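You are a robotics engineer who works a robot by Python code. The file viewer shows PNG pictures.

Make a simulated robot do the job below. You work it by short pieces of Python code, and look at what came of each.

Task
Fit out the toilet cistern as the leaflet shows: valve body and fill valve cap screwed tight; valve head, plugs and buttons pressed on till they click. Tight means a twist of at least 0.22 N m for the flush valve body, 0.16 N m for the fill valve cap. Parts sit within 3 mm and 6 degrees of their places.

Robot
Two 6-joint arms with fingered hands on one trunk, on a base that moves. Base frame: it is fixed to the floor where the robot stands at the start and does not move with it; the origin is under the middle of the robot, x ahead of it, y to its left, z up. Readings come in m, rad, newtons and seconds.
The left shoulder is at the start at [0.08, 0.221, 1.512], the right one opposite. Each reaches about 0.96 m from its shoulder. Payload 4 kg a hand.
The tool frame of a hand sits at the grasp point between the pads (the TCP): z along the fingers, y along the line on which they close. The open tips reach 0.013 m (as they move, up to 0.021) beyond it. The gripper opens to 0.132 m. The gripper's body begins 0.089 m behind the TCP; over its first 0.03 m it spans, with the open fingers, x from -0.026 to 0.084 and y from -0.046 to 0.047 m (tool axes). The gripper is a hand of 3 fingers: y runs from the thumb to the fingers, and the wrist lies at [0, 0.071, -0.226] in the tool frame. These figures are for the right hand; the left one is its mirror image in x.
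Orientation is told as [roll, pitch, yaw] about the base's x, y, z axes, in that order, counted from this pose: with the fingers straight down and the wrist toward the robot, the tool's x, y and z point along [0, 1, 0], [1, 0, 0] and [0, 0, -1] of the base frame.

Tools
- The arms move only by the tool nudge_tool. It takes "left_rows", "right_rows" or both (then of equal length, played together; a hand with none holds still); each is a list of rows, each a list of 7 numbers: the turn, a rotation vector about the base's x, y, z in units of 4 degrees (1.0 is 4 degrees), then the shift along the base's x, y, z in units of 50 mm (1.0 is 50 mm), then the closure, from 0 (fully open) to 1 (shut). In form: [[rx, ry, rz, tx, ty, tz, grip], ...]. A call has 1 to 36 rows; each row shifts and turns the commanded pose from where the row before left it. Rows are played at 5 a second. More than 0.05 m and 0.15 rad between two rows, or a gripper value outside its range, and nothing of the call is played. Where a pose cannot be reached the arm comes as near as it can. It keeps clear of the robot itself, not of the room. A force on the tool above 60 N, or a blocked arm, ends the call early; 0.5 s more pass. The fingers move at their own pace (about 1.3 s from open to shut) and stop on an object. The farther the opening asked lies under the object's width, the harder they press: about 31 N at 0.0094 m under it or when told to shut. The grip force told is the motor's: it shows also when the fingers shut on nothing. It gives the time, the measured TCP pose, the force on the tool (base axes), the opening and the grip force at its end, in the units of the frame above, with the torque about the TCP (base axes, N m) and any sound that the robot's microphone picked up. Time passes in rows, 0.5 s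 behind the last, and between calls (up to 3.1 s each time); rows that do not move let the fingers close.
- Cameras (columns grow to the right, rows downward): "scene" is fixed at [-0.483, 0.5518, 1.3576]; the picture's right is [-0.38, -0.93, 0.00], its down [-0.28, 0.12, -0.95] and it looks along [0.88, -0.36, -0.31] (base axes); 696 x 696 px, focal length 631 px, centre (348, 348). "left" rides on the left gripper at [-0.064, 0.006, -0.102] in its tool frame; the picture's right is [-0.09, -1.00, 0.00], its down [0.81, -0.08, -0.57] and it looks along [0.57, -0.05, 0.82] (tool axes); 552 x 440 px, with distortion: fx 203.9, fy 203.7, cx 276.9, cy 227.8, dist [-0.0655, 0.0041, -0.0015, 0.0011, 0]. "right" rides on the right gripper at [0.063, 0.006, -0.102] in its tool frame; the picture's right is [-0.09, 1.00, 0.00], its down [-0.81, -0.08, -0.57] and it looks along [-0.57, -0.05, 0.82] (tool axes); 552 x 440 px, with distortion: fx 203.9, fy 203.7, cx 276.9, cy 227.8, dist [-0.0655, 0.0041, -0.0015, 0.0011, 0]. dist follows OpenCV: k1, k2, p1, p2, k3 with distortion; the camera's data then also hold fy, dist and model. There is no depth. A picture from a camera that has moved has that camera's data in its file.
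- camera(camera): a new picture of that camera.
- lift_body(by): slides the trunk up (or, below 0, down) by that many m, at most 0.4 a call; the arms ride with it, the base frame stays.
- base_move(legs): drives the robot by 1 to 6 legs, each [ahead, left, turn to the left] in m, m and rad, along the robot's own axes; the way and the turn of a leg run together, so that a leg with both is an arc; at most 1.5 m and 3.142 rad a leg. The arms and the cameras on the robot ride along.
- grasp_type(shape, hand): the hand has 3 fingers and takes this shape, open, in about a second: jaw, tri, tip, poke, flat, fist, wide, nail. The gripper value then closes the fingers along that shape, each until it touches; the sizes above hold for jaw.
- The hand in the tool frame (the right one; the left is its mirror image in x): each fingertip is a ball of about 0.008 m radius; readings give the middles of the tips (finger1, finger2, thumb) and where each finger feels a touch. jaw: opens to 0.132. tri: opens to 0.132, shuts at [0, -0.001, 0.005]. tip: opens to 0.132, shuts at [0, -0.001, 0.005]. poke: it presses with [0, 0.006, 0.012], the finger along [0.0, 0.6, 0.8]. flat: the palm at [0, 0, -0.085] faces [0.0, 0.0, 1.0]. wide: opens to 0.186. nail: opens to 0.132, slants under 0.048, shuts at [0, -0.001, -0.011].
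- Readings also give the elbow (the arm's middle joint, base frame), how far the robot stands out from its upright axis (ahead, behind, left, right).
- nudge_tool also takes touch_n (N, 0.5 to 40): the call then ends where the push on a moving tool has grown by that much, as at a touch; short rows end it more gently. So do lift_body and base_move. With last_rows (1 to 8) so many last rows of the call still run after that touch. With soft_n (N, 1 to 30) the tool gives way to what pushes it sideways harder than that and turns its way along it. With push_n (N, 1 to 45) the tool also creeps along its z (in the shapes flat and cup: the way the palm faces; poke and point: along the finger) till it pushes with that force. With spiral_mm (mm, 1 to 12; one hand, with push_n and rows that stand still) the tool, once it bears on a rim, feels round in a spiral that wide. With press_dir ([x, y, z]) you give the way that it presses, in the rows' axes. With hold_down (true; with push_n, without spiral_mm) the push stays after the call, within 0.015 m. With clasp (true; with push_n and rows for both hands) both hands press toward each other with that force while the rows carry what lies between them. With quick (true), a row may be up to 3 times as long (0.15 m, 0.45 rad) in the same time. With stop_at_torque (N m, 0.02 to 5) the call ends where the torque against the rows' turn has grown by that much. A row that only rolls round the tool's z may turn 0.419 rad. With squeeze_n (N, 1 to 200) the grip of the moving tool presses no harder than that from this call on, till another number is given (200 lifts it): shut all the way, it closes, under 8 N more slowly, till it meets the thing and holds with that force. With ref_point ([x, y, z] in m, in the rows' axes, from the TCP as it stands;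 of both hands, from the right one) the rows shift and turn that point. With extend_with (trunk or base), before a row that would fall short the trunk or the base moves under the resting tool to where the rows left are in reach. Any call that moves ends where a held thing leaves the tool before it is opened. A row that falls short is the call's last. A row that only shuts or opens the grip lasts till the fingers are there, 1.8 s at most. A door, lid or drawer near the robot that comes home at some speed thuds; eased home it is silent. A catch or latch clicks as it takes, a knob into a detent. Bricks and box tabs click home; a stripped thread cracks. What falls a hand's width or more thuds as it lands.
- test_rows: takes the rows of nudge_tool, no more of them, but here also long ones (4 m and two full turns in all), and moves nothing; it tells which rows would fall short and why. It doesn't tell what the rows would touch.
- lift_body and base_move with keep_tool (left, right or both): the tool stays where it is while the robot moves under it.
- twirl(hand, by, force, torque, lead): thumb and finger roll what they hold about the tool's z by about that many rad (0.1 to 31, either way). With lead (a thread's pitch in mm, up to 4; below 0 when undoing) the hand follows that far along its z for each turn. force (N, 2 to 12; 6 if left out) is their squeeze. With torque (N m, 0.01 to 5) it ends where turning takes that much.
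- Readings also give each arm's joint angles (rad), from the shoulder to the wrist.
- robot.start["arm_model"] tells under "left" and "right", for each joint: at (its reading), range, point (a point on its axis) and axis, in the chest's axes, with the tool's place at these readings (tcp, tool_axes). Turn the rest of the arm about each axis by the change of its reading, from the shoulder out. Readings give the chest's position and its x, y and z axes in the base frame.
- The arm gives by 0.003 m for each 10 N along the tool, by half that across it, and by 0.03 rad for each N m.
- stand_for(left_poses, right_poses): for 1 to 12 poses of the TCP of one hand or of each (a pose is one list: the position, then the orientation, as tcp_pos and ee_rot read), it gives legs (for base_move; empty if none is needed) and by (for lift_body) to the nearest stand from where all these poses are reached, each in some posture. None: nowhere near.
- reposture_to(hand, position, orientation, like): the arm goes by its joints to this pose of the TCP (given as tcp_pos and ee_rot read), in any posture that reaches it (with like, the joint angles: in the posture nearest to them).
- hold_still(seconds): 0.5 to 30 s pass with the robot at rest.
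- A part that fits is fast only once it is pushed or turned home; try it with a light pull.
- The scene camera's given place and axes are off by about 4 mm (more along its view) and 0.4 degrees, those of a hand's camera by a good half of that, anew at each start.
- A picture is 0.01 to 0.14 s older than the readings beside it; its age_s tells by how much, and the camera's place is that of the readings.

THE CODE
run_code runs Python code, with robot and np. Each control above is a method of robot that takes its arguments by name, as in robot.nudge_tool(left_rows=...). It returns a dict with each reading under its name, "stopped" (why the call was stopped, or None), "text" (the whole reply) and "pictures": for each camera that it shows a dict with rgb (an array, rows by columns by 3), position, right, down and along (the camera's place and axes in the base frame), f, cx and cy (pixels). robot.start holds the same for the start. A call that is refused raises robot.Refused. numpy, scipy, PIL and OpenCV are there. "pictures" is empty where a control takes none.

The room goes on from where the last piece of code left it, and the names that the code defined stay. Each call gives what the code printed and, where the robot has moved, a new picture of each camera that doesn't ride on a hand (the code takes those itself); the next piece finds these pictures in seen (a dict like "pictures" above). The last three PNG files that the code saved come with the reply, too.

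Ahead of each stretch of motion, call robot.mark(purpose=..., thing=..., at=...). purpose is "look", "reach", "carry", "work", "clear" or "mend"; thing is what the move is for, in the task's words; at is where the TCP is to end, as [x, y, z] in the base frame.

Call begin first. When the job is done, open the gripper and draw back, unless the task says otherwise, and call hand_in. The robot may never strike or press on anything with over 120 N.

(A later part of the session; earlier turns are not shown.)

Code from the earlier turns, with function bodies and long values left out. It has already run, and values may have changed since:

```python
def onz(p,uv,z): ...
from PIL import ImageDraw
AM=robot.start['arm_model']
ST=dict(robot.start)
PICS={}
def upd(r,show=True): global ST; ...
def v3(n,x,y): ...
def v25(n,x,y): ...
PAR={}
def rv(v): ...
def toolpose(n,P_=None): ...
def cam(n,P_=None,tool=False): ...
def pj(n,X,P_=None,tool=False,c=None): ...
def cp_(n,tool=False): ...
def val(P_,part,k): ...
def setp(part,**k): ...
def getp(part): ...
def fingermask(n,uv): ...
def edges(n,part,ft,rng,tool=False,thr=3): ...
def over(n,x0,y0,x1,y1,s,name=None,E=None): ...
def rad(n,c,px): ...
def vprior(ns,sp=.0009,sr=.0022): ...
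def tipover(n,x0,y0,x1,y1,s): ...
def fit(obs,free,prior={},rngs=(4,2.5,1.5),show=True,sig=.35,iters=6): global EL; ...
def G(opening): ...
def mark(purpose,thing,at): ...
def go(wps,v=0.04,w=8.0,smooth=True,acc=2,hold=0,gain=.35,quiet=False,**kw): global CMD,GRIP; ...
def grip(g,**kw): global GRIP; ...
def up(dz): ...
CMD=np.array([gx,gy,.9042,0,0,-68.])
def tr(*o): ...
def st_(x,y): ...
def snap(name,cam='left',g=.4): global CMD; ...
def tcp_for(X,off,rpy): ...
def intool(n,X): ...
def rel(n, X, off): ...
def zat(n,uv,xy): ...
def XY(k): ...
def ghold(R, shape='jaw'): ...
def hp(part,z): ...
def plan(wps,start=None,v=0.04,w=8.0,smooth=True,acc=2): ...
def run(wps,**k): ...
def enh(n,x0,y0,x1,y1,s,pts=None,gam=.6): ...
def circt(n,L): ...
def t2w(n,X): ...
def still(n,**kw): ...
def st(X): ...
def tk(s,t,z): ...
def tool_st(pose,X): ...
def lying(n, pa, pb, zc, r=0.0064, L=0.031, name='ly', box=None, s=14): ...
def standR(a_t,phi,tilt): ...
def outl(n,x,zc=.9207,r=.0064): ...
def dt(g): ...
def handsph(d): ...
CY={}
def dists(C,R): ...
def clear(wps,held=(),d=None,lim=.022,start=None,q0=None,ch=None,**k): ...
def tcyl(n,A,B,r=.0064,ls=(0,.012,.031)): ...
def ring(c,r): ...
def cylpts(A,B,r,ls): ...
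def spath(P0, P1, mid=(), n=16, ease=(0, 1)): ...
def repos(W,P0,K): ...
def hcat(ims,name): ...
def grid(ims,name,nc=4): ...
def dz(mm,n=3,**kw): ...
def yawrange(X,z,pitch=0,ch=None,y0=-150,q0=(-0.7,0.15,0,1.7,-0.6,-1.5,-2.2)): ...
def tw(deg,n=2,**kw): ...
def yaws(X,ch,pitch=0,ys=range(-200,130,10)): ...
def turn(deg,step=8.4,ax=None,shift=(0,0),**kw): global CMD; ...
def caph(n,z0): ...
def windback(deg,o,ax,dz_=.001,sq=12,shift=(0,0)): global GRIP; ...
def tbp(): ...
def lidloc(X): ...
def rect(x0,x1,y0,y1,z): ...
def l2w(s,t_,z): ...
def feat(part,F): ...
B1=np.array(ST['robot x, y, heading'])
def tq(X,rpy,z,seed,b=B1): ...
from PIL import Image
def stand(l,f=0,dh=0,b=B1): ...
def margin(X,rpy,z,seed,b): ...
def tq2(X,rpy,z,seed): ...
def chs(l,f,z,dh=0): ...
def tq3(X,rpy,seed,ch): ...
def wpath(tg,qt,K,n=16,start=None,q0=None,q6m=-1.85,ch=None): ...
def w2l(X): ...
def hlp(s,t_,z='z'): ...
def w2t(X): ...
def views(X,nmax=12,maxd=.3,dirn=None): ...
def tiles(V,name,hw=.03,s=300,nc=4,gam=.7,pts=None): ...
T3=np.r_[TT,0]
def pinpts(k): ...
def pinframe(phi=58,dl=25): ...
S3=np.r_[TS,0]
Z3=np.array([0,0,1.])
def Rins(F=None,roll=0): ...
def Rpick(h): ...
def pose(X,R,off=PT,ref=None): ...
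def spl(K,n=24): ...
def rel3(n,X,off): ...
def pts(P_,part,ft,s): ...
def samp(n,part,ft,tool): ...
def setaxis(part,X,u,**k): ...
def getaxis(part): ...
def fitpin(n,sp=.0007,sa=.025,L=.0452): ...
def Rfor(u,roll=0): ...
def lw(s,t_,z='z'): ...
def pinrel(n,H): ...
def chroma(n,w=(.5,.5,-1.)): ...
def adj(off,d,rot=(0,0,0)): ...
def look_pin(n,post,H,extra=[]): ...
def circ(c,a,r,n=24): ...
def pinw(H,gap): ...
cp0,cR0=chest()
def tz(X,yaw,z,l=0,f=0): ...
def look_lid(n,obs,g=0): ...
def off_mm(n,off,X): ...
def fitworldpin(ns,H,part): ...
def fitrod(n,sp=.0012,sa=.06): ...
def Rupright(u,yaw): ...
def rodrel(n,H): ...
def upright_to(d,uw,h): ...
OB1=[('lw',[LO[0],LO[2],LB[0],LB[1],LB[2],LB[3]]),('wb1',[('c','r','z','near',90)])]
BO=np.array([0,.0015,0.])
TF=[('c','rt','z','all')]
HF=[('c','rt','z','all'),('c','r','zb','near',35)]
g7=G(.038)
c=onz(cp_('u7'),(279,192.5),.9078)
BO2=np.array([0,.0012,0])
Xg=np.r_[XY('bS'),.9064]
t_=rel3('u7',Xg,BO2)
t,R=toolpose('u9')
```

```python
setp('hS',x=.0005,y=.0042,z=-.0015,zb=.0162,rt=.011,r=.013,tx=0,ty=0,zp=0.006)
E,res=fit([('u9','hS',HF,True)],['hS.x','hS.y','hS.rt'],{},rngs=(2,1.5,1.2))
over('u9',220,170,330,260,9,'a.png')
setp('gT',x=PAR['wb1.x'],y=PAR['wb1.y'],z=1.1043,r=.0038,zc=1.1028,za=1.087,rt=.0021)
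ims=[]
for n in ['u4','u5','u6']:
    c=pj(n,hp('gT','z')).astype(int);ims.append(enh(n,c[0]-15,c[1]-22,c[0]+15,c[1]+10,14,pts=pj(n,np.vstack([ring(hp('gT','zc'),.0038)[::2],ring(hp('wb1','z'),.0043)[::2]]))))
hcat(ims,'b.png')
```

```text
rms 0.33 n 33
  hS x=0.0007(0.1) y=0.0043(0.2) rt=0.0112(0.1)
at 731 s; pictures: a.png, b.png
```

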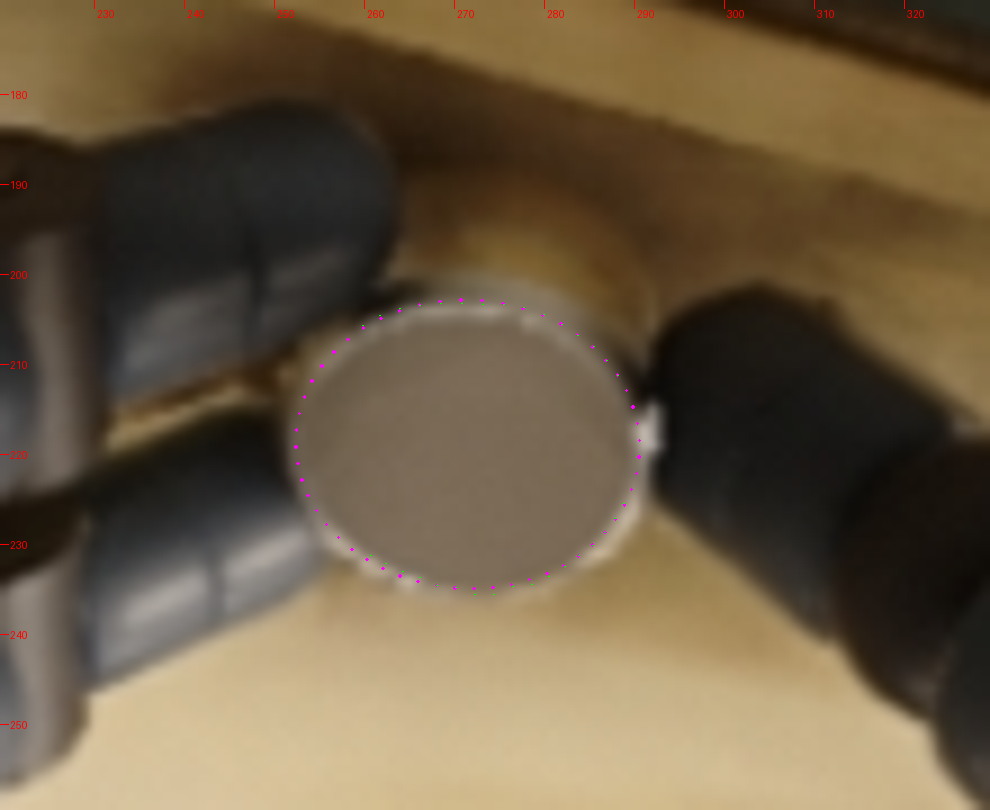

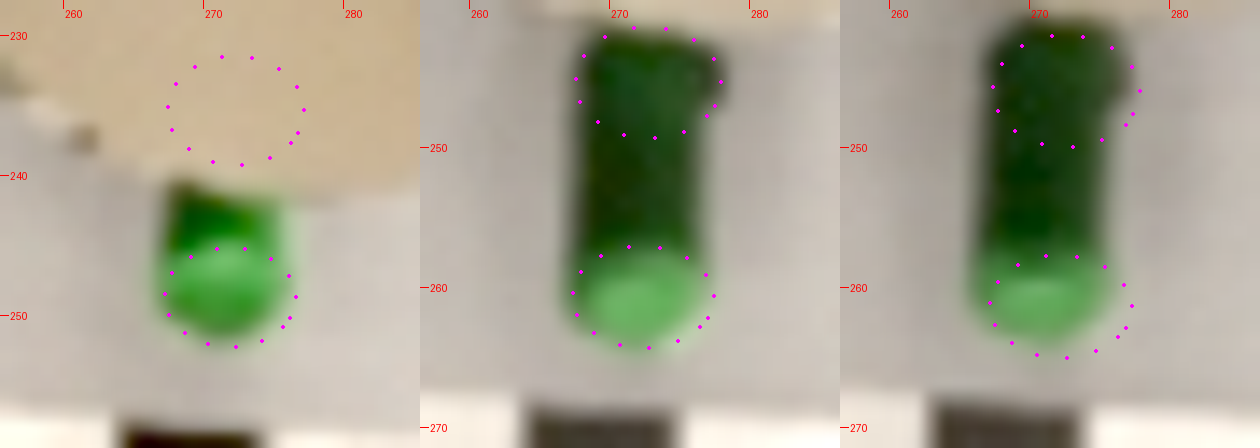

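```python
HS=np.array([.0007,.0043,.0162])
tg=tcp_for([*XY('wb1'),1.148],HS,[0,0,-162])
K=[CMD,np.r_[CMD[:2],.93,CMD[3:]],[.30,.39,.99,0,0,-77],[.39,.24,1.07,0,0,-112],[.49,.03,1.15,0,0,-143],[.56,-.19,1.175,0,0,-159],tg]
W=spl(K,30)
clear(W,held=[((0,0.004,.007),.015)],d=.02,lim=.035)
mark('carry','small button',[tg[0],tg[1],1.112])
run(W,v=.04,w=8)
snap('u10')
Image.fromarray(PICS['u10']['rgb']).resize((1104,880)).save('a.png')
enh('u10',200,90,350,260,6).save('b.png')
```

```text
clear: {'tray': (-7, 0.0), 'rimF': (2, 0.0), 'table': (3, 0.0), 'btnLI': (32, 0.95)} ik err 0.0 q4min 1.24 q6 -1.96 q7 -2.55 -1.95 rows 24
t 736.7 pos [ 0.5826 -0.2635  1.1662] rpy [   0.11   -0.06 -162.03] F [0.4, 0.1, -0.1] M [-0.03, 0.0, 0.01] open 0.0182 gf 12.0 | stopped: None | left joints allow a turn about the tool's z of: [0.698, -0.698]
   touch [[-0.0079, 0.0125, 0.0039], [0.0094, 0.0151, 0.0056], [0.0007, -0.0093, 0.0046]]
   err mm [-0.9  1.   2. ] deg [-0.13  0.02 -0.03] q [-0.984, 0.843, 0.0, 1.278, -0.588, -1.688, -2.309] chest z 1.4675
  snap u10 cam-derived - cmd [-1.7  0.   1.5] [-0.07  0.02 -0.1 ]
at 737 s; pictures: scene, a.png, b.png
```

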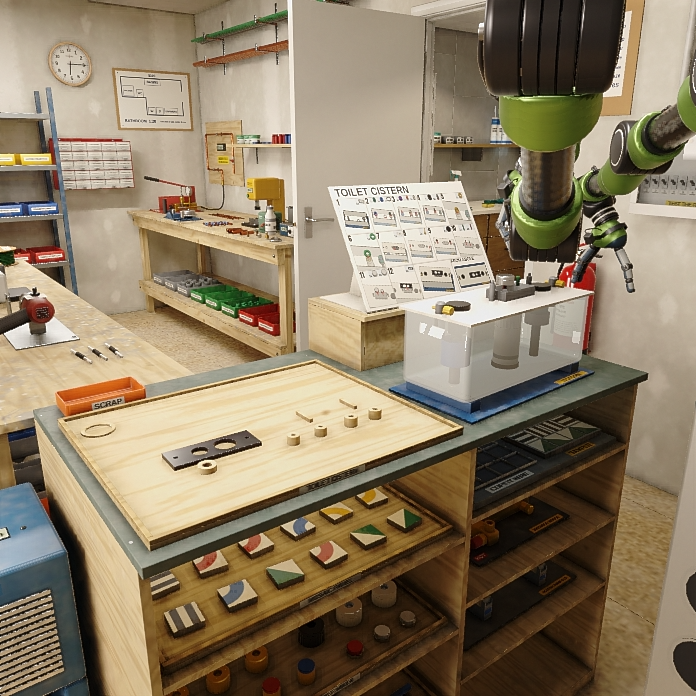

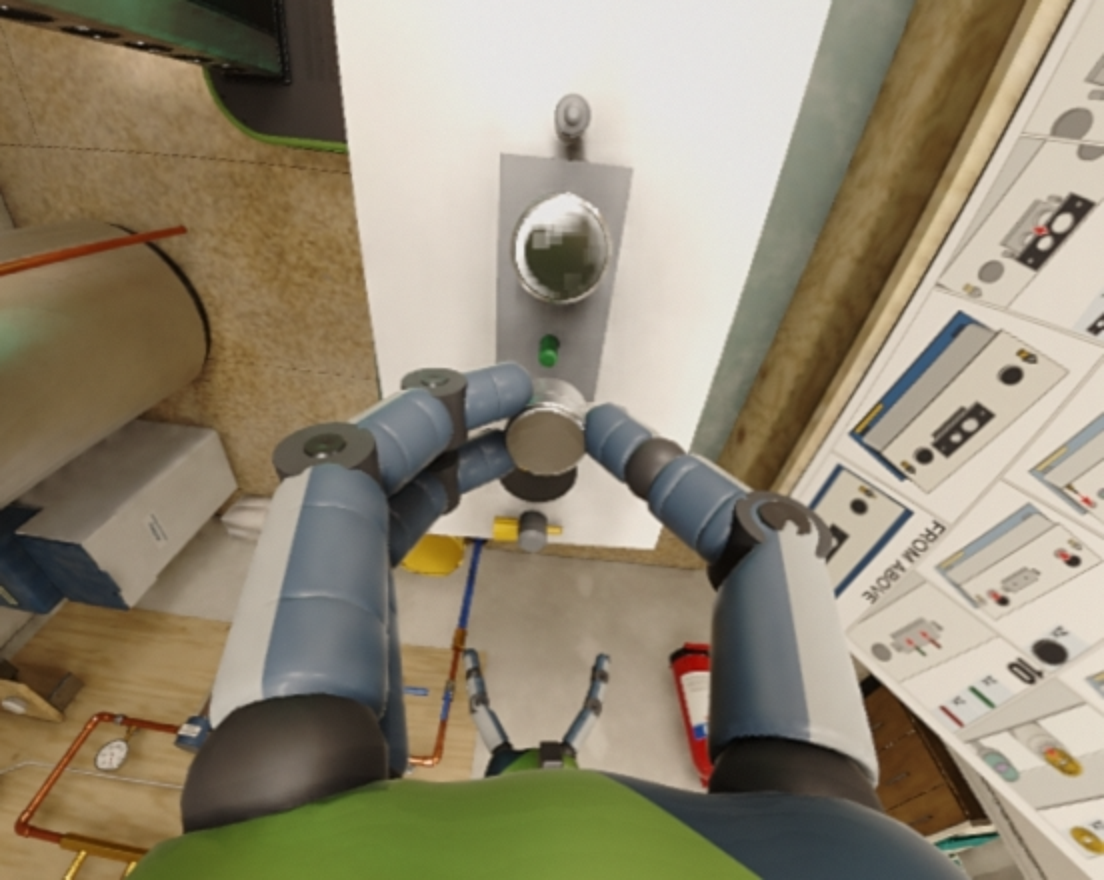

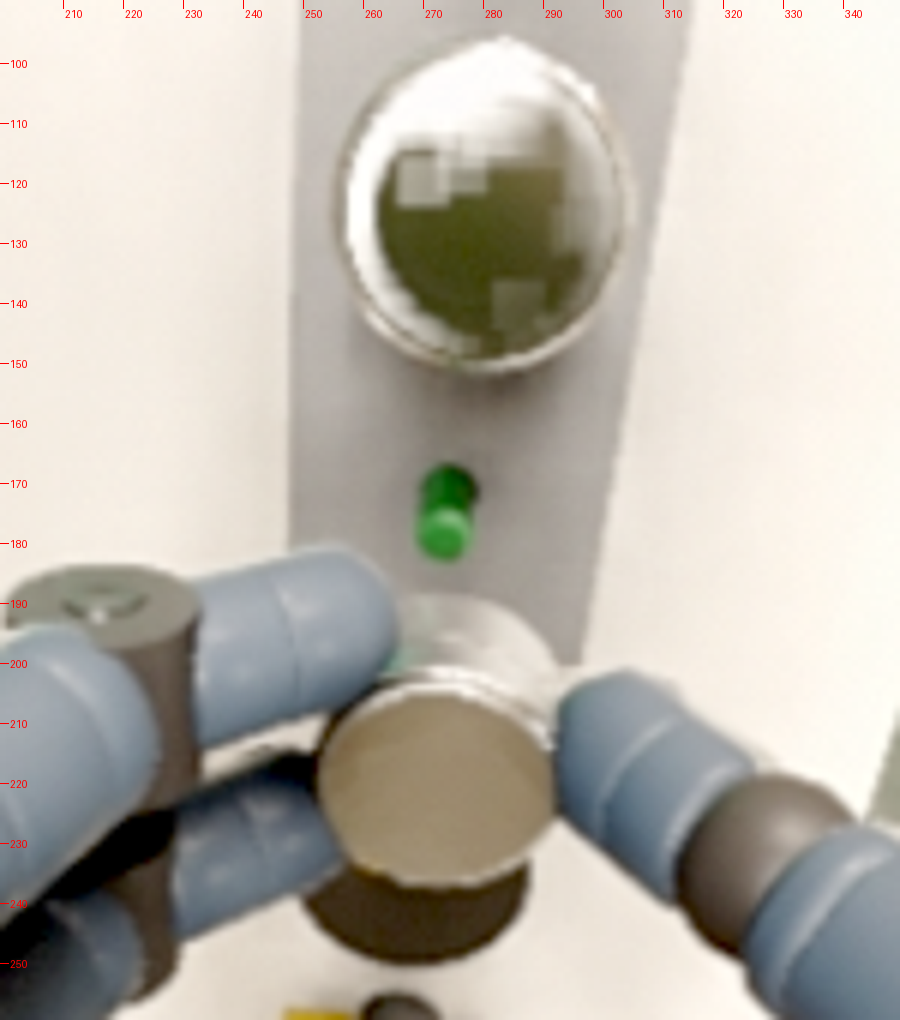

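```python
OBx=OB1[:1]+[('lw',[('s',('hl','-hw','z'),('hl','hw','z'))])]
E=look_lid('u10',OBx);E1=list(E)
HF2=[('c','rt','z','all'),('c','r','zb','near',50)]
E,res=fit([('u10','hS',HF2,True)],['hS.x','hS.y','hS.tx','hS.ty','hS.rt'],{'hS.rt':(.011,.0002),'hS.tx':(0,.03),'hS.ty':(0,.03)},rngs=(2,1.5,1.2));E2=list(E)
E,res=fit([(n,'gT',[('c','r','zc','far',110),('l','r','za','zc')][:1]) for n in ['u10','u4','u5']],['gT.x','gT.y','gT.zc'],{'gT.zc':(1.103,.001)},rngs=(1.5,1.2));E3=list(E)
print((hp('gT','z')-hp('wb1','z'))@np.array([S3,T3,Z3]).T*1e3)
over('u10',235,155,315,250,10,'a.png',E=E1+E2+E3)
HS=hp('hS','zb');print(HS,hp('hS','z'))
off_mm('u10',HS,hp('gT','z'))
```

```text
snap u10 cam-derived - cmd [-1.   0.   0.9] [-0.07  0.02 -0.1 ]
rms 0.23 n 115
  v.u10 0=0.0003(0.2) 1=0.0003(0.2) 2=-0.0003(0.2) 3=-0.0002(1.5) 4=0.0004(1.6) 5=0.0013(1.5)
rms 0.2 n 26
  hS x=0.0017(0.1) y=0.0035(0.3) tx=0.0030(20.6) ty=-0.0075(15.6) rt=0.0110(0.2)
rms 0.27 n 20
  gT x=0.5787(0.3) y=-0.2660(0.5) zc=1.1030(0.7)
[-0.6576 -0.7175 19.4   ]
[0.0016 0.0035 0.0162] [ 0.0018  0.0035 -0.0015]
offset (right, ahead, up) mm [ 1.   0.7 44.6]
at 737 s; pictures: a.png
```

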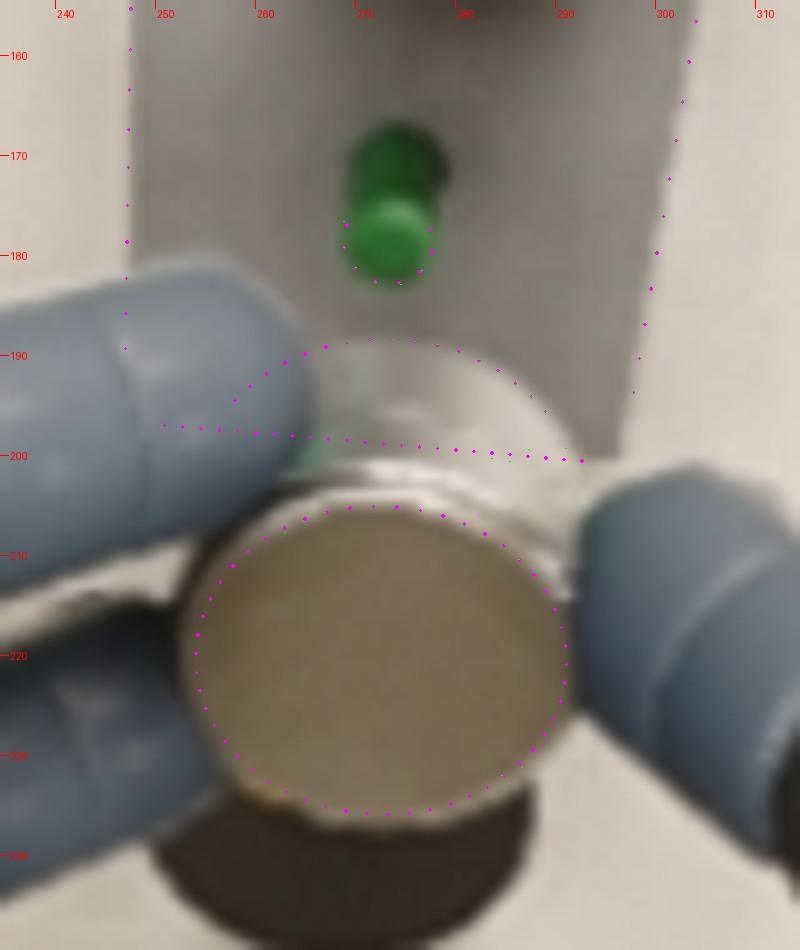

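```python
XG=np.r_[(np.array(XY('gT'))*.7+np.array(XY('wb1'))*.3),1.1043]
t_=rel3('u10',XG+[0,0,.004],HS)
clear([t_,[t_[0],t_[1],1.110]],d=.019)
go([t_],v=.02,gain=0)
E=look_lid('u11',OBx);E1=list(E)
E,res=fit([('u11','hS',HF2,True)],['hS.x','hS.y','hS.tx','hS.ty'],{'hS.tx':(0,.02),'hS.ty':(0,.02)},rngs=(2,1.5,1.2))
over('u11',190,90,370,320,4,'a.png',E=E1+E)
HS=hp('hS','zb');print(HS)
off_mm('u11',HS,XG)
```

```text
clear: {'grodI': (6, 1.0), 'btnLI': (8, 0.79), 'block': (12, 1.0), 'pegR': (19, 1.0)} ik err 0.0 q4min 1.21 q6 -1.68 q7 -2.31 -2.25 rows 4
t 738.2 pos [ 0.5835 -0.264   1.125 ] rpy [   0.     -0.06 -162.03] F [0.3, -0.1, 0.5] M [-0.01, 0.03, -0.01] open 0.0182 gf 11.9 | stopped: None | left joints allow a turn about the tool's z of: [0.698, -0.873]
   touch [[-0.0077, 0.012, 0.0038], [0.0092, 0.0149, 0.0047], [0.001, -0.0089, 0.004]]
   err mm [ 1.5 -0.2  0.8] deg [-0.02  0.05 -0.03] q [-0.984, 0.794, 0.0, 1.244, -0.585, -1.62, -2.264] chest z 1.4675
  snap u11 cam-derived - cmd [ 0.  -1.2 -0.3] [-0.02  0.08 -0.2 ]
rms 0.23 n 100
  v.u11 0=-0.0001(0.1) 1=0.0004(0.1) 2=0.0003(0.2) 3=-0.0005(1.3) 4=0.0009(1.5) 5=0.0016(1.5)
rms 0.36 n 38
  hS x=0.0021(0.1) y=0.0031(0.2) tx=0.0075(15.7) ty=0.0076(11.5)
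[0.0022 0.0031 0.0162]
offset (right, ahead, up) mm [1.1 0.4 3.9]
at 738 s; pictures: scene, a.png
```

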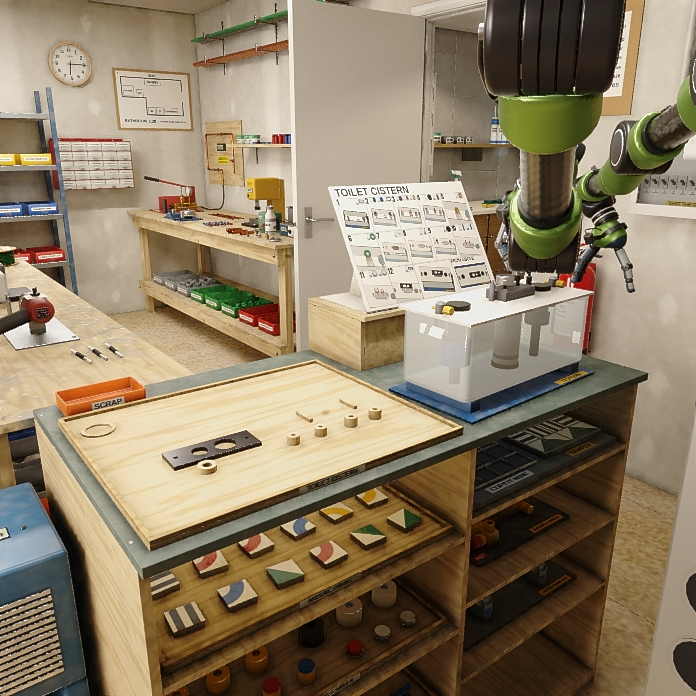

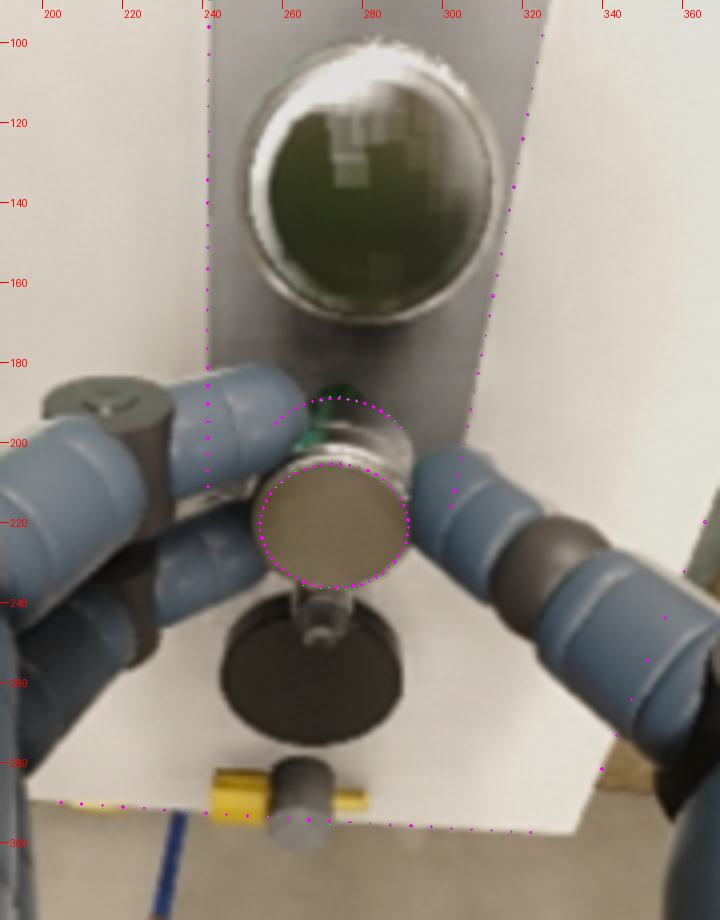

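```python
P_=np.vstack([pts(PAR,'hS',('c','rt','z'),np.linspace(0,6.28,16)),pts(PAR,'hS',('c','r','zb'),np.linspace(0,6.28,16))])
hcat([enh(n,245,180,300,245,9,pts=pj(n,P_,tool=True)) for n in ['u9','u10','u11']],'a.png')
for n in ['u9','u10','u11']: print(PICS[n]['tips'].tolist())
```

```text
[[-0.0121, 0.0178, 0.0052], [0.0119, 0.0207, 0.005], [0.0005, -0.015, 0.0037]]
[[-0.0126, 0.0159, 0.0047], [0.0119, 0.0207, 0.005], [0.0005, -0.015, 0.0037]]
[[-0.0126, 0.0159, 0.0047], [0.0119, 0.0207, 0.005], [0.0005, -0.015, 0.0037]]
at 738 s; pictures: a.png
```

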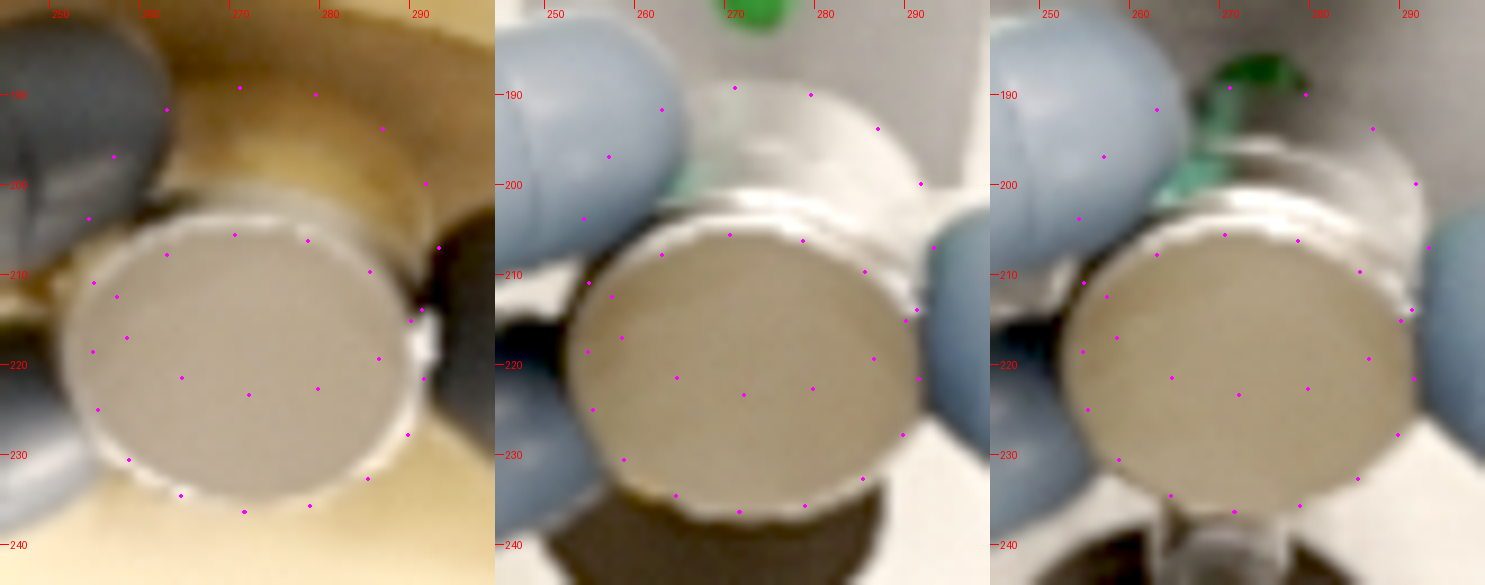

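```python
HS=np.array([.0018,.0034,.0162])
off_mm('u11',HS,XG)
t_=rel3('u11',XG+[0,0,.0025],HS)
t2=[t_[0],t_[1],t_[2]-.0165]
mark('work','small button',t2)
r=go([t_,t2],v=.002,acc=0,gain=0,touch_n=3)
print(r.get('heard'))
E=look_lid('u12',OBx);E1=list(E)
E,res=fit([('u12','hS',HF2,True)],['hS.x','hS.y','hS.z'],{},rngs=(2,1.5,1.2))
over('u12',190,90,370,320,4,'a.png',E=E1+E)
off_mm('u12',HS,XG)
```

```text
offset (right, ahead, up) mm [0.7 0.1 3.9]
t 740.9 pos [ 0.5829 -0.2642  1.1108] rpy [   0.     -0.11 -162.03] F [0.4, -0.7, 0.5] M [-0.03, 0.04, -0.01] open 0.0184 gf 11.1 | stopped: stopped in row 10 (left hand): the force on the tool changed by as much as was asked; the commanded pose now lies on the row's line, as far along as the tool got | left joints allow a turn about the tool's z of: [0.698, -0.873] heard: snap stopped in row 10 (left hand): the force on the tool changed by as much as was asked; the commanded pose now lies on the row's line, as far along as the tool got
   touch [[-0.0074, 0.0121, 0.0039], [0.0091, 0.0138, 0.004], [0.0007, -0.0092, 0.0043]]
snap
  snap u12 cam-derived - cmd [-1.1  0.9  1.5] [-0.11  0.16 -0.2 ]
rms 0.32 n 105
  v.u12 0=0.0006(0.1) 1=-0.0004(0.1) 2=-0.0011(0.2) 3=-0.0005(1.2) 4=0.0003(1.4) 5=0.0010(1.5)
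rms 0.31 n 34
  hS x=0.0019(0.2) y=0.0037(0.2) z=-0.0028(0.3)
offset (right, ahead, up) mm [-0.4  0.1 -9.8]
at 741 s; pictures: scene, a.png
```

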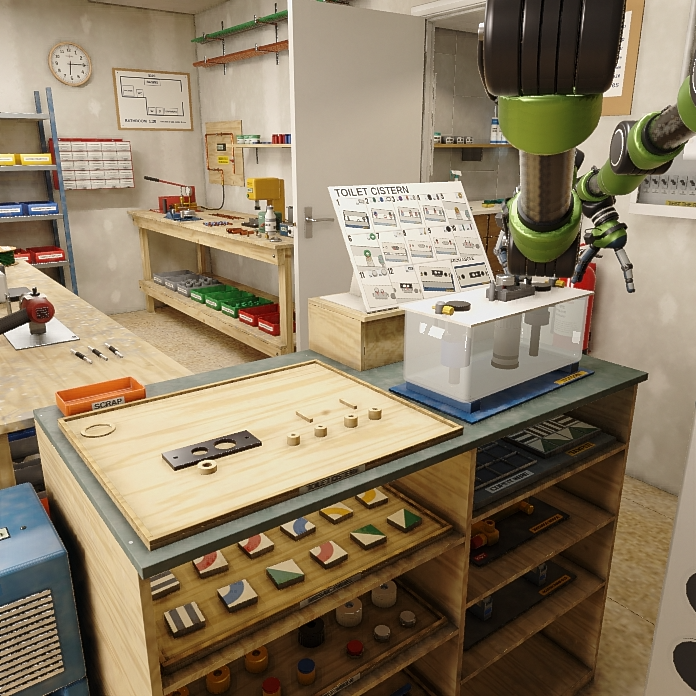

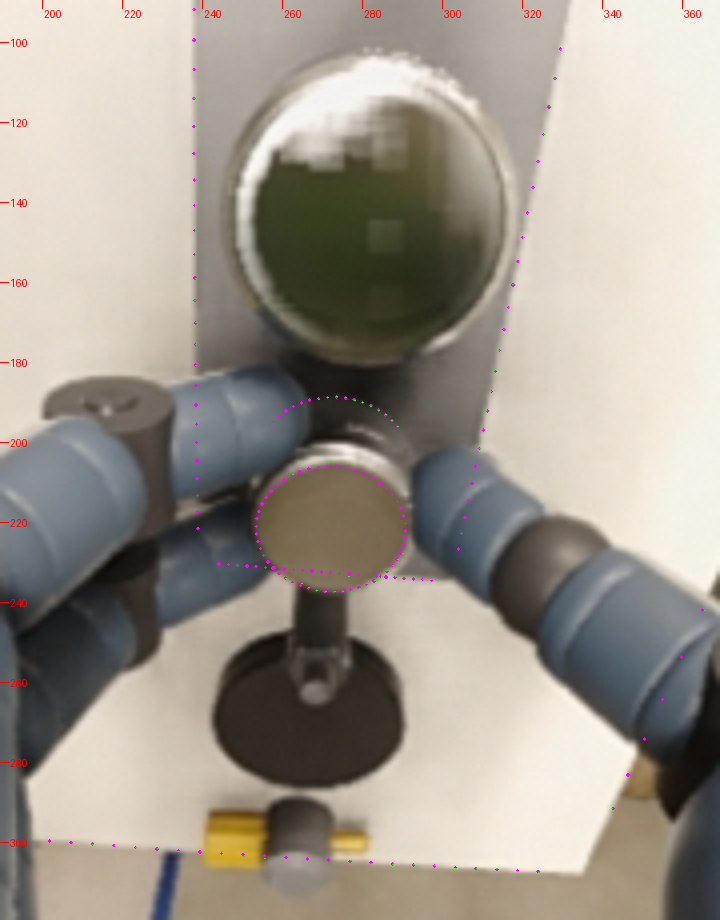

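```python
V=views([.4537,.4045,.897],nmax=12,maxd=.32);print([(round(v[0],2),v[1]) for v in V])
ims=[]
for n in ['u0','u1','q0','q1','q8','e0','d1','u7','q10']:
    im=Image.fromarray(PICS[n]['rgb']);ImageDraw.Draw(im).text((10,10),n,fill=(255,0,0));ims.append(im)
grid(ims,'a.png',3)
print(getp('lw'))
```

```text
[(np.float64(0.14), 'u1'), (np.float64(0.14), 'u2'), (np.float64(0.16), 'h4'), (np.float64(0.16), 'h3'), (np.float64(0.16), 'h2'), (np.float64(0.16), 'u0'), (np.float64(0.17), 'q1'), (np.float64(0.17), 'h1'), (np.float64(0.18), 'h6'), (np.float64(0.18), 'o1'), (np.float64(0.18), 'g3'), (np.float64(0.19), 'g2')]
{'x': 0.5636, 'y': -0.217, 'a': -1.258, 'hl': 0.2046, 'hw': 0.0899, 'z': 1.0653, 'z2': 1.0613, 'b0': -0.0198, 'b1': 0.0798, 'bw': 0.0249, 'bz': 1.0849, 'tx': 0.0, 'ty': 0.0, 'zp': 1.065}
at 741 s; pictures: a.png
```

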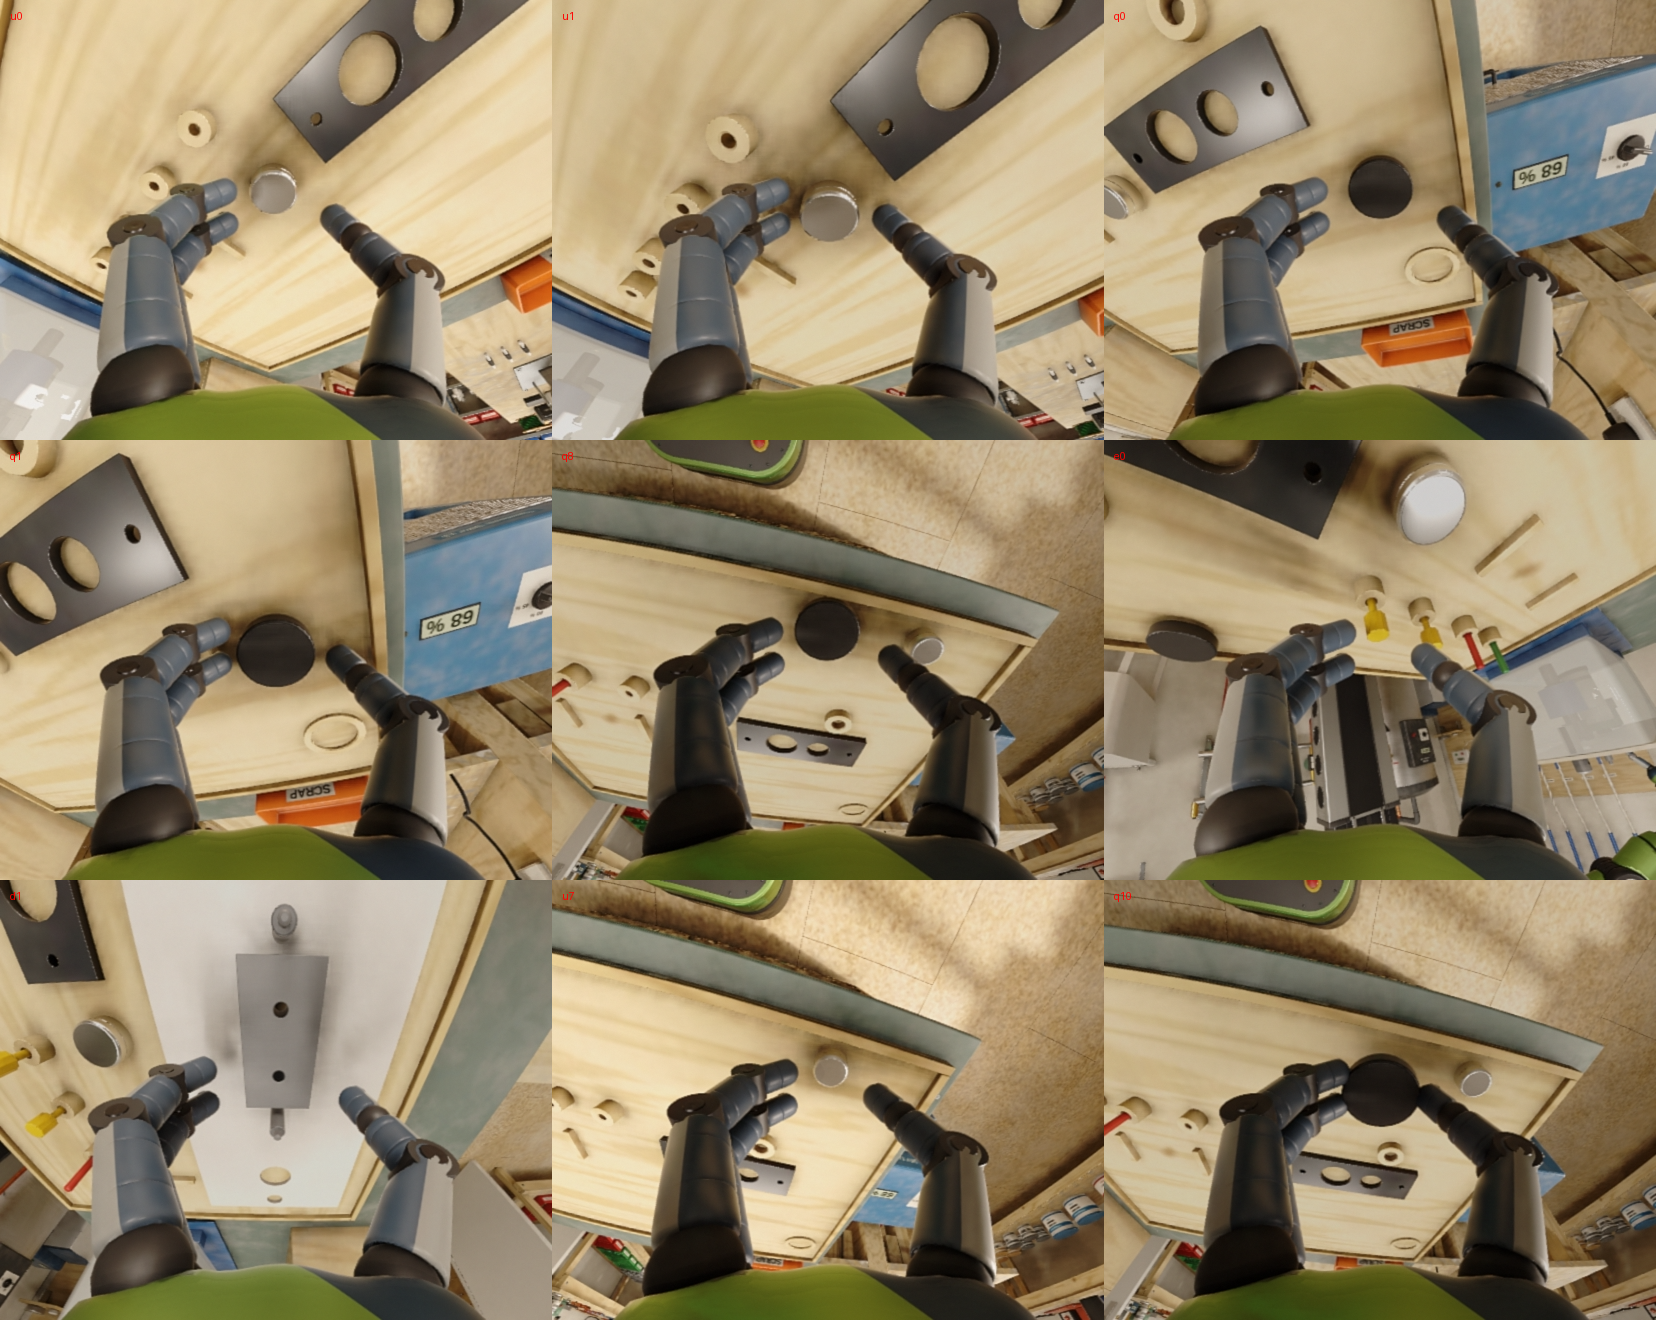

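```python
_pts2=pts;_samp2=samp
def pts(P_,part,ft,s):
    if ft[0]=='o':
        g=lambda k:val(P_,part,k)
        L=np.stack([g(ft[1])+g(ft[2])*np.cos(s),g(ft[2])*np.sin(s),np.full(len(s),g(ft[3]))],1)@rv([0,0,P_[part+'.a']]).T
        if part+'.tx' in P_:
            z0=np.array([0,0,P_.get(part+'.zp',0.)]);L=(L-z0)@rv([P_[part+'.tx'],P_[part+'.ty'],0]).T+z0
        return L+[P_[part+'.x'],P_[part+'.y'],P_.get(part+'.dz',0.)]
    return _pts2(P_,part,ft,s)
def samp(n,part,ft,tool):
    if ft[0]=='o':
        o,R=cam(n,None,tool);c=pts(PAR,part,('o',ft[1],0,ft[3]),np.array([0.]))[0]
        az=np.arctan2(*(o-c)[1::-1])-PAR[part+'.a'];hw=np.radians(ft[5] if len(ft)>5 else 80)
        a={'far':(az+np.pi-hw,az+np.pi+hw),'near':(az-hw,az+hw),'all':(0,2*np.pi)}[ft[4]]
        s=np.linspace(a[0],a[1],60);L=np.linalg.norm(np.diff(pj(n,pts(PAR,part,ft,s),tool=tool),axis=0),axis=1).sum()
        s=np.linspace(a[0],a[1],int(np.clip(L/2,5,70)));return s,s+1e-3
    return _samp2(n,part,ft,tool)
def silh(n,part,tool=False,zt='z',zb='zb'):
    """outline of the plate as seen in picture n: bottom edge on sides that face the camera, top edge elsewhere"""
    o,R=cam(n,None,tool);o=(o-[PAR[part+'.x'],PAR[part+'.y'],0])@rv([0,0,PAR[part+'.a']]);hl,hw=PAR[part+'.hl'],PAR[part+'.hw'];F=[]
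    for sg,m in ((1,''),(-1,'-')):
        z=zb if sg*o[1]>hw else zt;F.append(('s',('-hl',m+'hw',z),('hl',m+'hw',z)))
        z=zb if sg*o[0]>hl else zt;F.append(('s',(m+'hl','-hw',z),(m+'hl','hw',z)))
    for s_,r_ in (('sL','rL'),('sS','rS')): F+=[('o',s_,r_,zt,'near',70),('o',s_,r_,zb,'far',70)]
    return F
# local x axis: from the large hole toward the small one
setp('bz',x=.4537,y=.4045,a=np.radians(103.5),hl=.076,hw=.027,z=.897,zb=.890,sL=-.022,sS=.022,rL=.0186,rS=.0136,p1=-.0615,p2=.0615,rp=.0035)
ns=['u0','u1','q0','q1','q8','e0','d1','q10']
for uvn in [('u0',(274,99)),('u0',(326,162)),('q0',(205,125)),('q0',(157,27)),('q0',(52,193))]:
    X=onz(cp_(uvn[0]),uvn[1],.897);print(uvn,((X-[.4537,.4045,0])@rv([0,0,PAR['bz.a']]))[:2].round(4))
```

```text
('u0', (274, 99)) [-0.0747  0.027 ]
('u0', (326, 162)) [-0.0745 -0.027 ]
('q0', (205, 125)) [ 0.0773 -0.0272]
('q0', (157, 27)) [0.0756 0.027 ]
('q0', (52, 193)) [-0.0722 -0.0272]
at 741 s; pictures: none, as the robot has not moved
```

```python
setp('bz',hl=.075,hw=.027,x=.4535,y=.4055)
for i in range(2):
    E,res=fit([(n,'bz',silh(n,'bz')) for n in ns],['bz.'+k for k in 'x y a hl hw z sL sS rL rS'.split()],vprior(ns,.001,.002),rngs=(3,2,1.5) if i==0 else (1.5,1.2),show=1)
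grid([over('u1',270,0,552,190,3),over('q1',0,0,200,220,3),over('q0',0,20,220,200,3),over('q8',175,265,325,335,5)],'a.png',2)
```

```text
rms 0.29 n 1187
  bz x=0.4538(0.4) y=0.4043(0.4) a=1.8027(1.2) hl=0.0748(0.2) hw=0.0279(0.1) z=0.8970(0.1) sL=-0.0220(0.1) sS=0.0218(0.1) rL=0.0186(0.1) rS=0.0136(0.1)
rms 0.25 n 1165
  bz x=0.4538(0.4) y=0.4043(0.4) a=1.8024(1.2) hl=0.0748(0.2) hw=0.0279(0.1) z=0.8970(0.1) sL=-0.0220(0.1) sS=0.0218(0.1) rL=0.0186(0.1) rS=0.0136(0.1)
at 741 s; pictures: a.png
```

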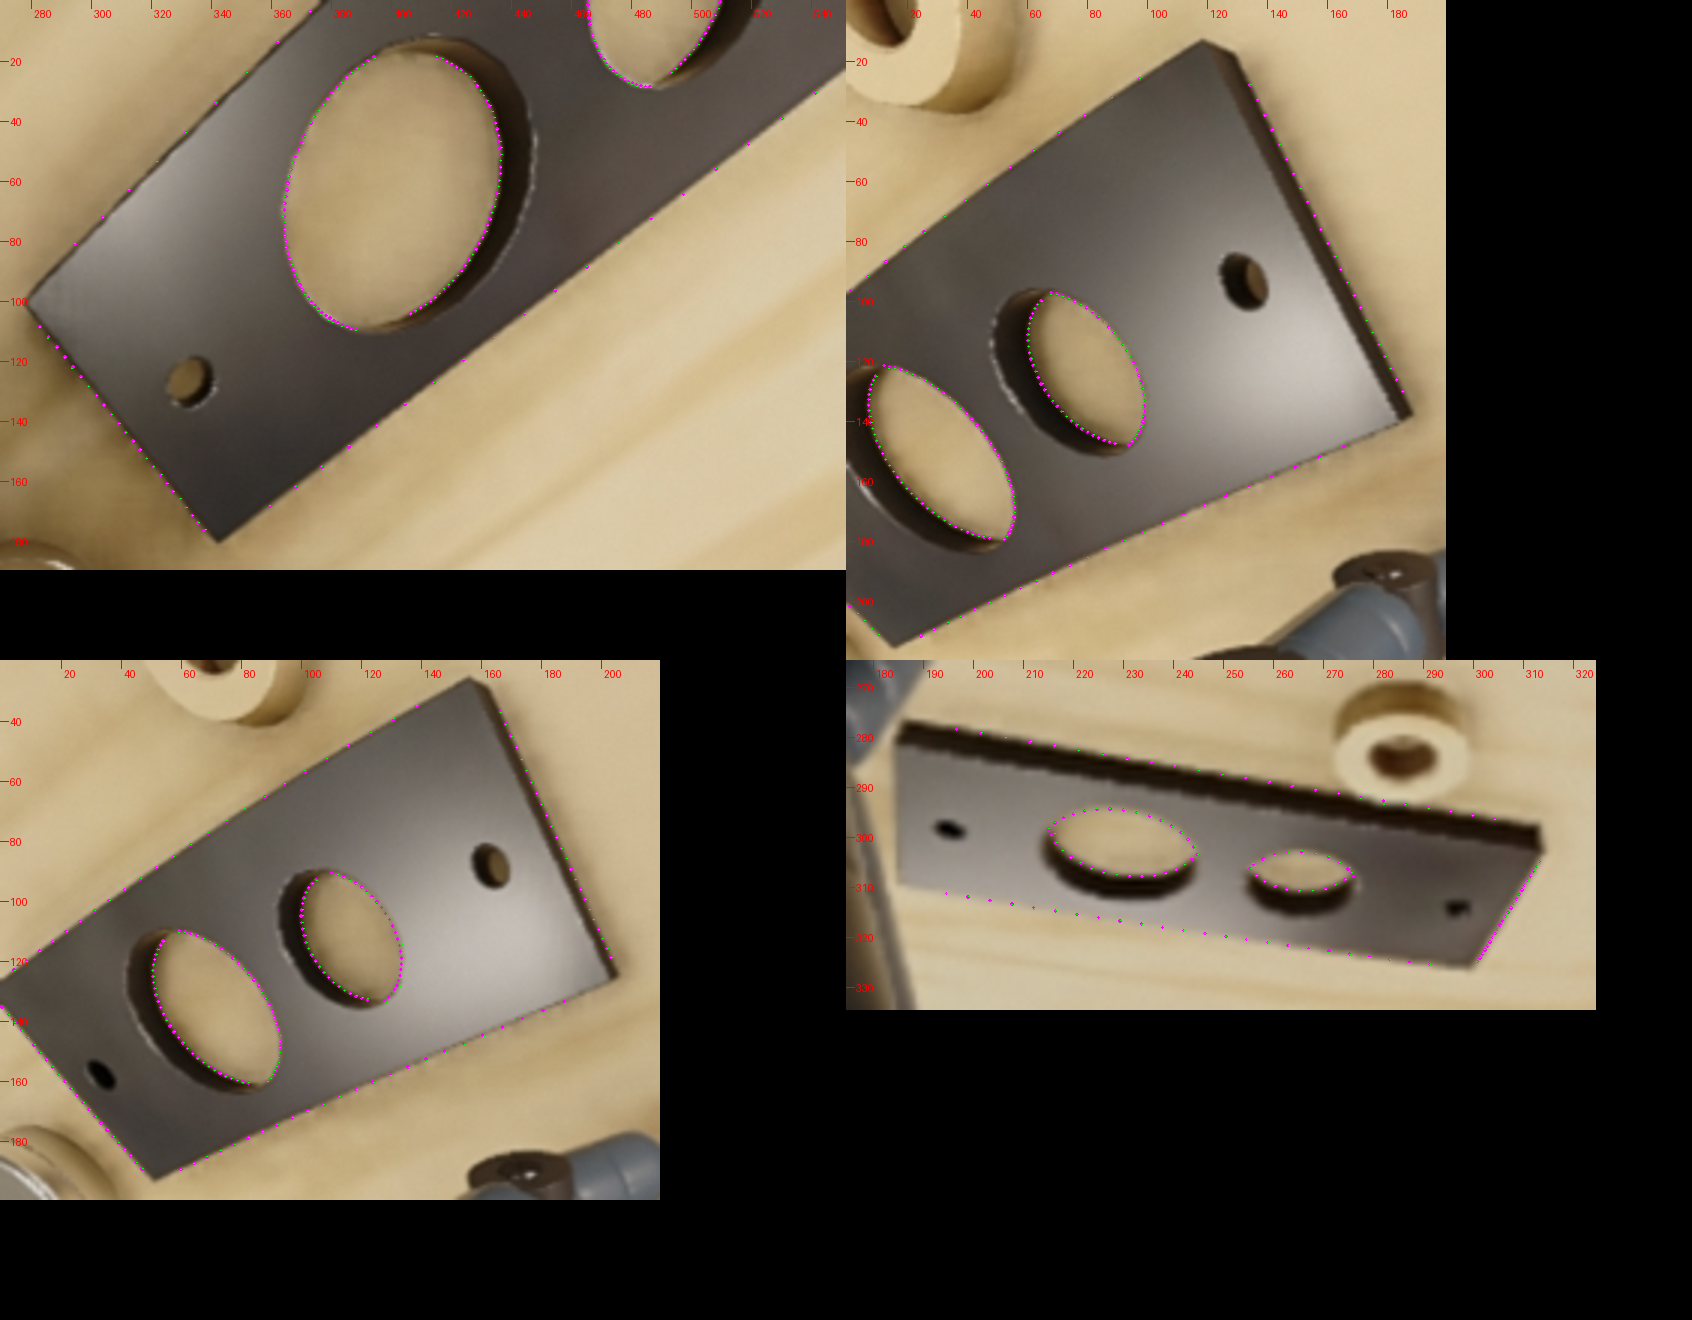

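```python
Xb=np.array([PAR['bz.x'],PAR['bz.y']])
print(ST['chest position'],cp0,B1,ST.get('base'))
for l,f in ((0,0),(0,.03),(.08,0),(.16,0)):
  print('l,f',l,f)
  for cz in (1.53,1.545,1.56,1.575,1.587):
    print(' ',cz,[tz([*Xb,z],13.3,cz,l,f) for z in (.90,.915,.93,.95)])
Xk=lw(.03,0)
for cz in (1.47,1.53,1.56,1.587):
    print(cz,[tz([*Xk[:2],z],-162,cz) for z in (1.10,1.14,1.18)],tz([*Xk[:2],1.11],-72,cz),tz([*Xk[:2],1.11],108,cz))
print(AM['left']['range'])
```

```text
[0.0318, -0.1132, 1.4674] [ 0.0319 -0.1126  1.5571] [ 0.0374 -0.136   0.266 ] None
l,f 0 0
  1.53 [[0.76, -2.01, -0.36, 0.0], [0.72, -2.01, -0.36, 0.011], [0.64, -2.01, -0.37, 0.022], [0.45, -2.01, -0.36, 0.034]]
  1.545 [[0.67, -1.94, -0.34, 0.0], [0.76, -2.01, -0.36, 0.0], [0.72, -2.01, -0.36, 0.011], [0.6, -2.01, -0.36, 0.025]]
  1.56 [[0.53, -1.86, -0.32, 0.0], [0.67, -1.94, -0.34, 0.0], [0.76, -2.01, -0.36, 0.0], [0.7, -2.01, -0.37, 0.015]]
  1.575 [[0.25, -1.69, -0.28, 0.0], [0.53, -1.86, -0.32, 0.0], [0.67, -1.94, -0.34, 0.0], [0.75, -2.01, -0.36, 0.004]]
  1.587 [[0.21, -1.64, -0.27, 0.005], [0.36, -1.75, -0.3, 0.0], [0.56, -1.88, -0.32, 0.0], [0.72, -1.98, -0.35, 0.0]]
l,f 0 0.03
  1.53 [[0.87, -2.01, -0.39, 0.016], [0.87, -2.01, -0.41, 0.028], [0.86, -2.01, -0.42, 0.04], [1.12, -2.01, -0.47, 0.055]]
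  1.545 [[0.86, -2.01, -0.38, 0.004], [0.87, -2.01, -0.39, 0.016], [0.87, -2.01, -0.41, 0.028], [0.9, -2.01, -0.43, 0.044]]
  1.56 [[0.81, -1.97, -0.36, 0.0], [0.86, -2.01, -0.38, 0.004], [0.87, -2.01, -0.39, 0.016], [0.87, -2.01, -0.41, 0.032]]
  1.575 [[0.71, -1.9, -0.35, 0.0], [0.81, -1.97, -0.36, 0.0], [0.86, -2.01, -0.38, 0.004], [0.87, -2.01, -0.4, 0.02]]
  1.587 [[0.61, -1.84, -0.33, 0.0], [0.73, -1.92, -0.35, 0.0], [0.83, -1.98, -0.37, 0.0], [0.86, -2.01, -0.39, 0.011]]
l,f 0.08 0
  1.53 [[0.74, -2.01, -0.21, 0.016], [0.64, -2.01, -0.21, 0.027], [0.48, -2.01, -0.2, 0.036], [0.3, -2.01, -0.19, 0.046]]
  1.545 [[0.78, -2.01, -0.2, 0.004], [0.74, -2.01, -0.21, 0.016], [0.64, -2.01, -0.21, 0.027], [0.43, -2.01, -0.2, 0.039]]
  1.56 [[0.72, -1.96, -0.2, 0.0], [0.78, -2.01, -0.2, 0.004], [0.74, -2.01, -0.21, 0.016], [0.59, -2.01, -0.21, 0.03]]
  1.575 [[0.61, -1.88, -0.18, 0.0], [0.72, -1.96, -0.2, 0.0], [0.78, -2.01, -0.2, 0.004], [0.71, -2.01, -0.21, 0.02]]
  1.587 [[0.48, -1.8, -0.17, 0.0], [0.63, -1.9, -0.19, 0.0], [0.74, -1.98, -0.2, 0.0], [0.76, -2.01, -0.21, 0.01]]
l,f 0.16 0
  1.53 [[0.71, -2.01, -0.05, 0.022], [0.57, -2.01, -0.05, 0.032], [0.41, -2.01, -0.04, 0.041], [0.24, -2.01, -0.04, 0.05]]
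  1.545 [[0.77, -2.01, -0.04, 0.01], [0.71, -2.01, -0.05, 0.022], [0.57, -2.01, -0.05, 0.032], [0.36, -2.01, -0.04, 0.043]]
  1.56 [[0.78, -2.0, -0.04, 0.0], [0.77, -2.01, -0.04, 0.01], [0.71, -2.01, -0.05, 0.022], [0.51, -2.01, -0.04, 0.036]]
  1.575 [[0.67, -1.92, -0.04, 0.0], [0.78, -2.0, -0.04, 0.0], [0.77, -2.01, -0.04, 0.01], [0.67, -2.01, -0.05, 0.026]]
  1.587 [[0.57, -1.86, -0.04, 0.0], [0.7, -1.94, -0.04, 0.0], [0.79, -2.01, -0.04, 0.0], [0.74, -2.01, -0.05, 0.016]]
1.47 [[1.3, -1.59, -2.26, 0.0], [1.34, -1.67, -2.31, 0.0], [1.37, -1.73, -2.36, 0.0]] [0.03, -1.99, -0.64, 0.004] [1.38, -1.51, 2.52, 0.0]
1.53 [[1.2, -1.47, -2.19, 0.0], [1.27, -1.56, -2.24, 0.0], [1.32, -1.63, -2.29, 0.0]] [0.21, -1.98, -0.64, 0.003] [1.3, -1.39, 2.46, 0.0]
1.56 [[1.14, -1.41, -2.14, 0.0], [1.22, -1.5, -2.2, 0.0], [1.28, -1.57, -2.25, 0.0]] [0.21, -1.92, -0.62, 0.008] [1.24, -1.32, 2.43, 0.0]
1.587 [[1.07, -1.35, -2.1, 0.0], [1.17, -1.44, -2.16, 0.0], [1.24, -1.52, -2.22, 0.0]] [0.21, -1.86, -0.6, 0.014] [1.18, -1.26, 2.4, 0.0]
[[-1.8675, 1.8675], [-1.15192, 2.16421], [0.0, 0.0], [0.03491, 2.56563], [-2.86234, 2.86234], [-2.00713, 2.00713], [-3.00197, 3.00197]]
at 741 s; pictures: none, as the robot has not moved
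```

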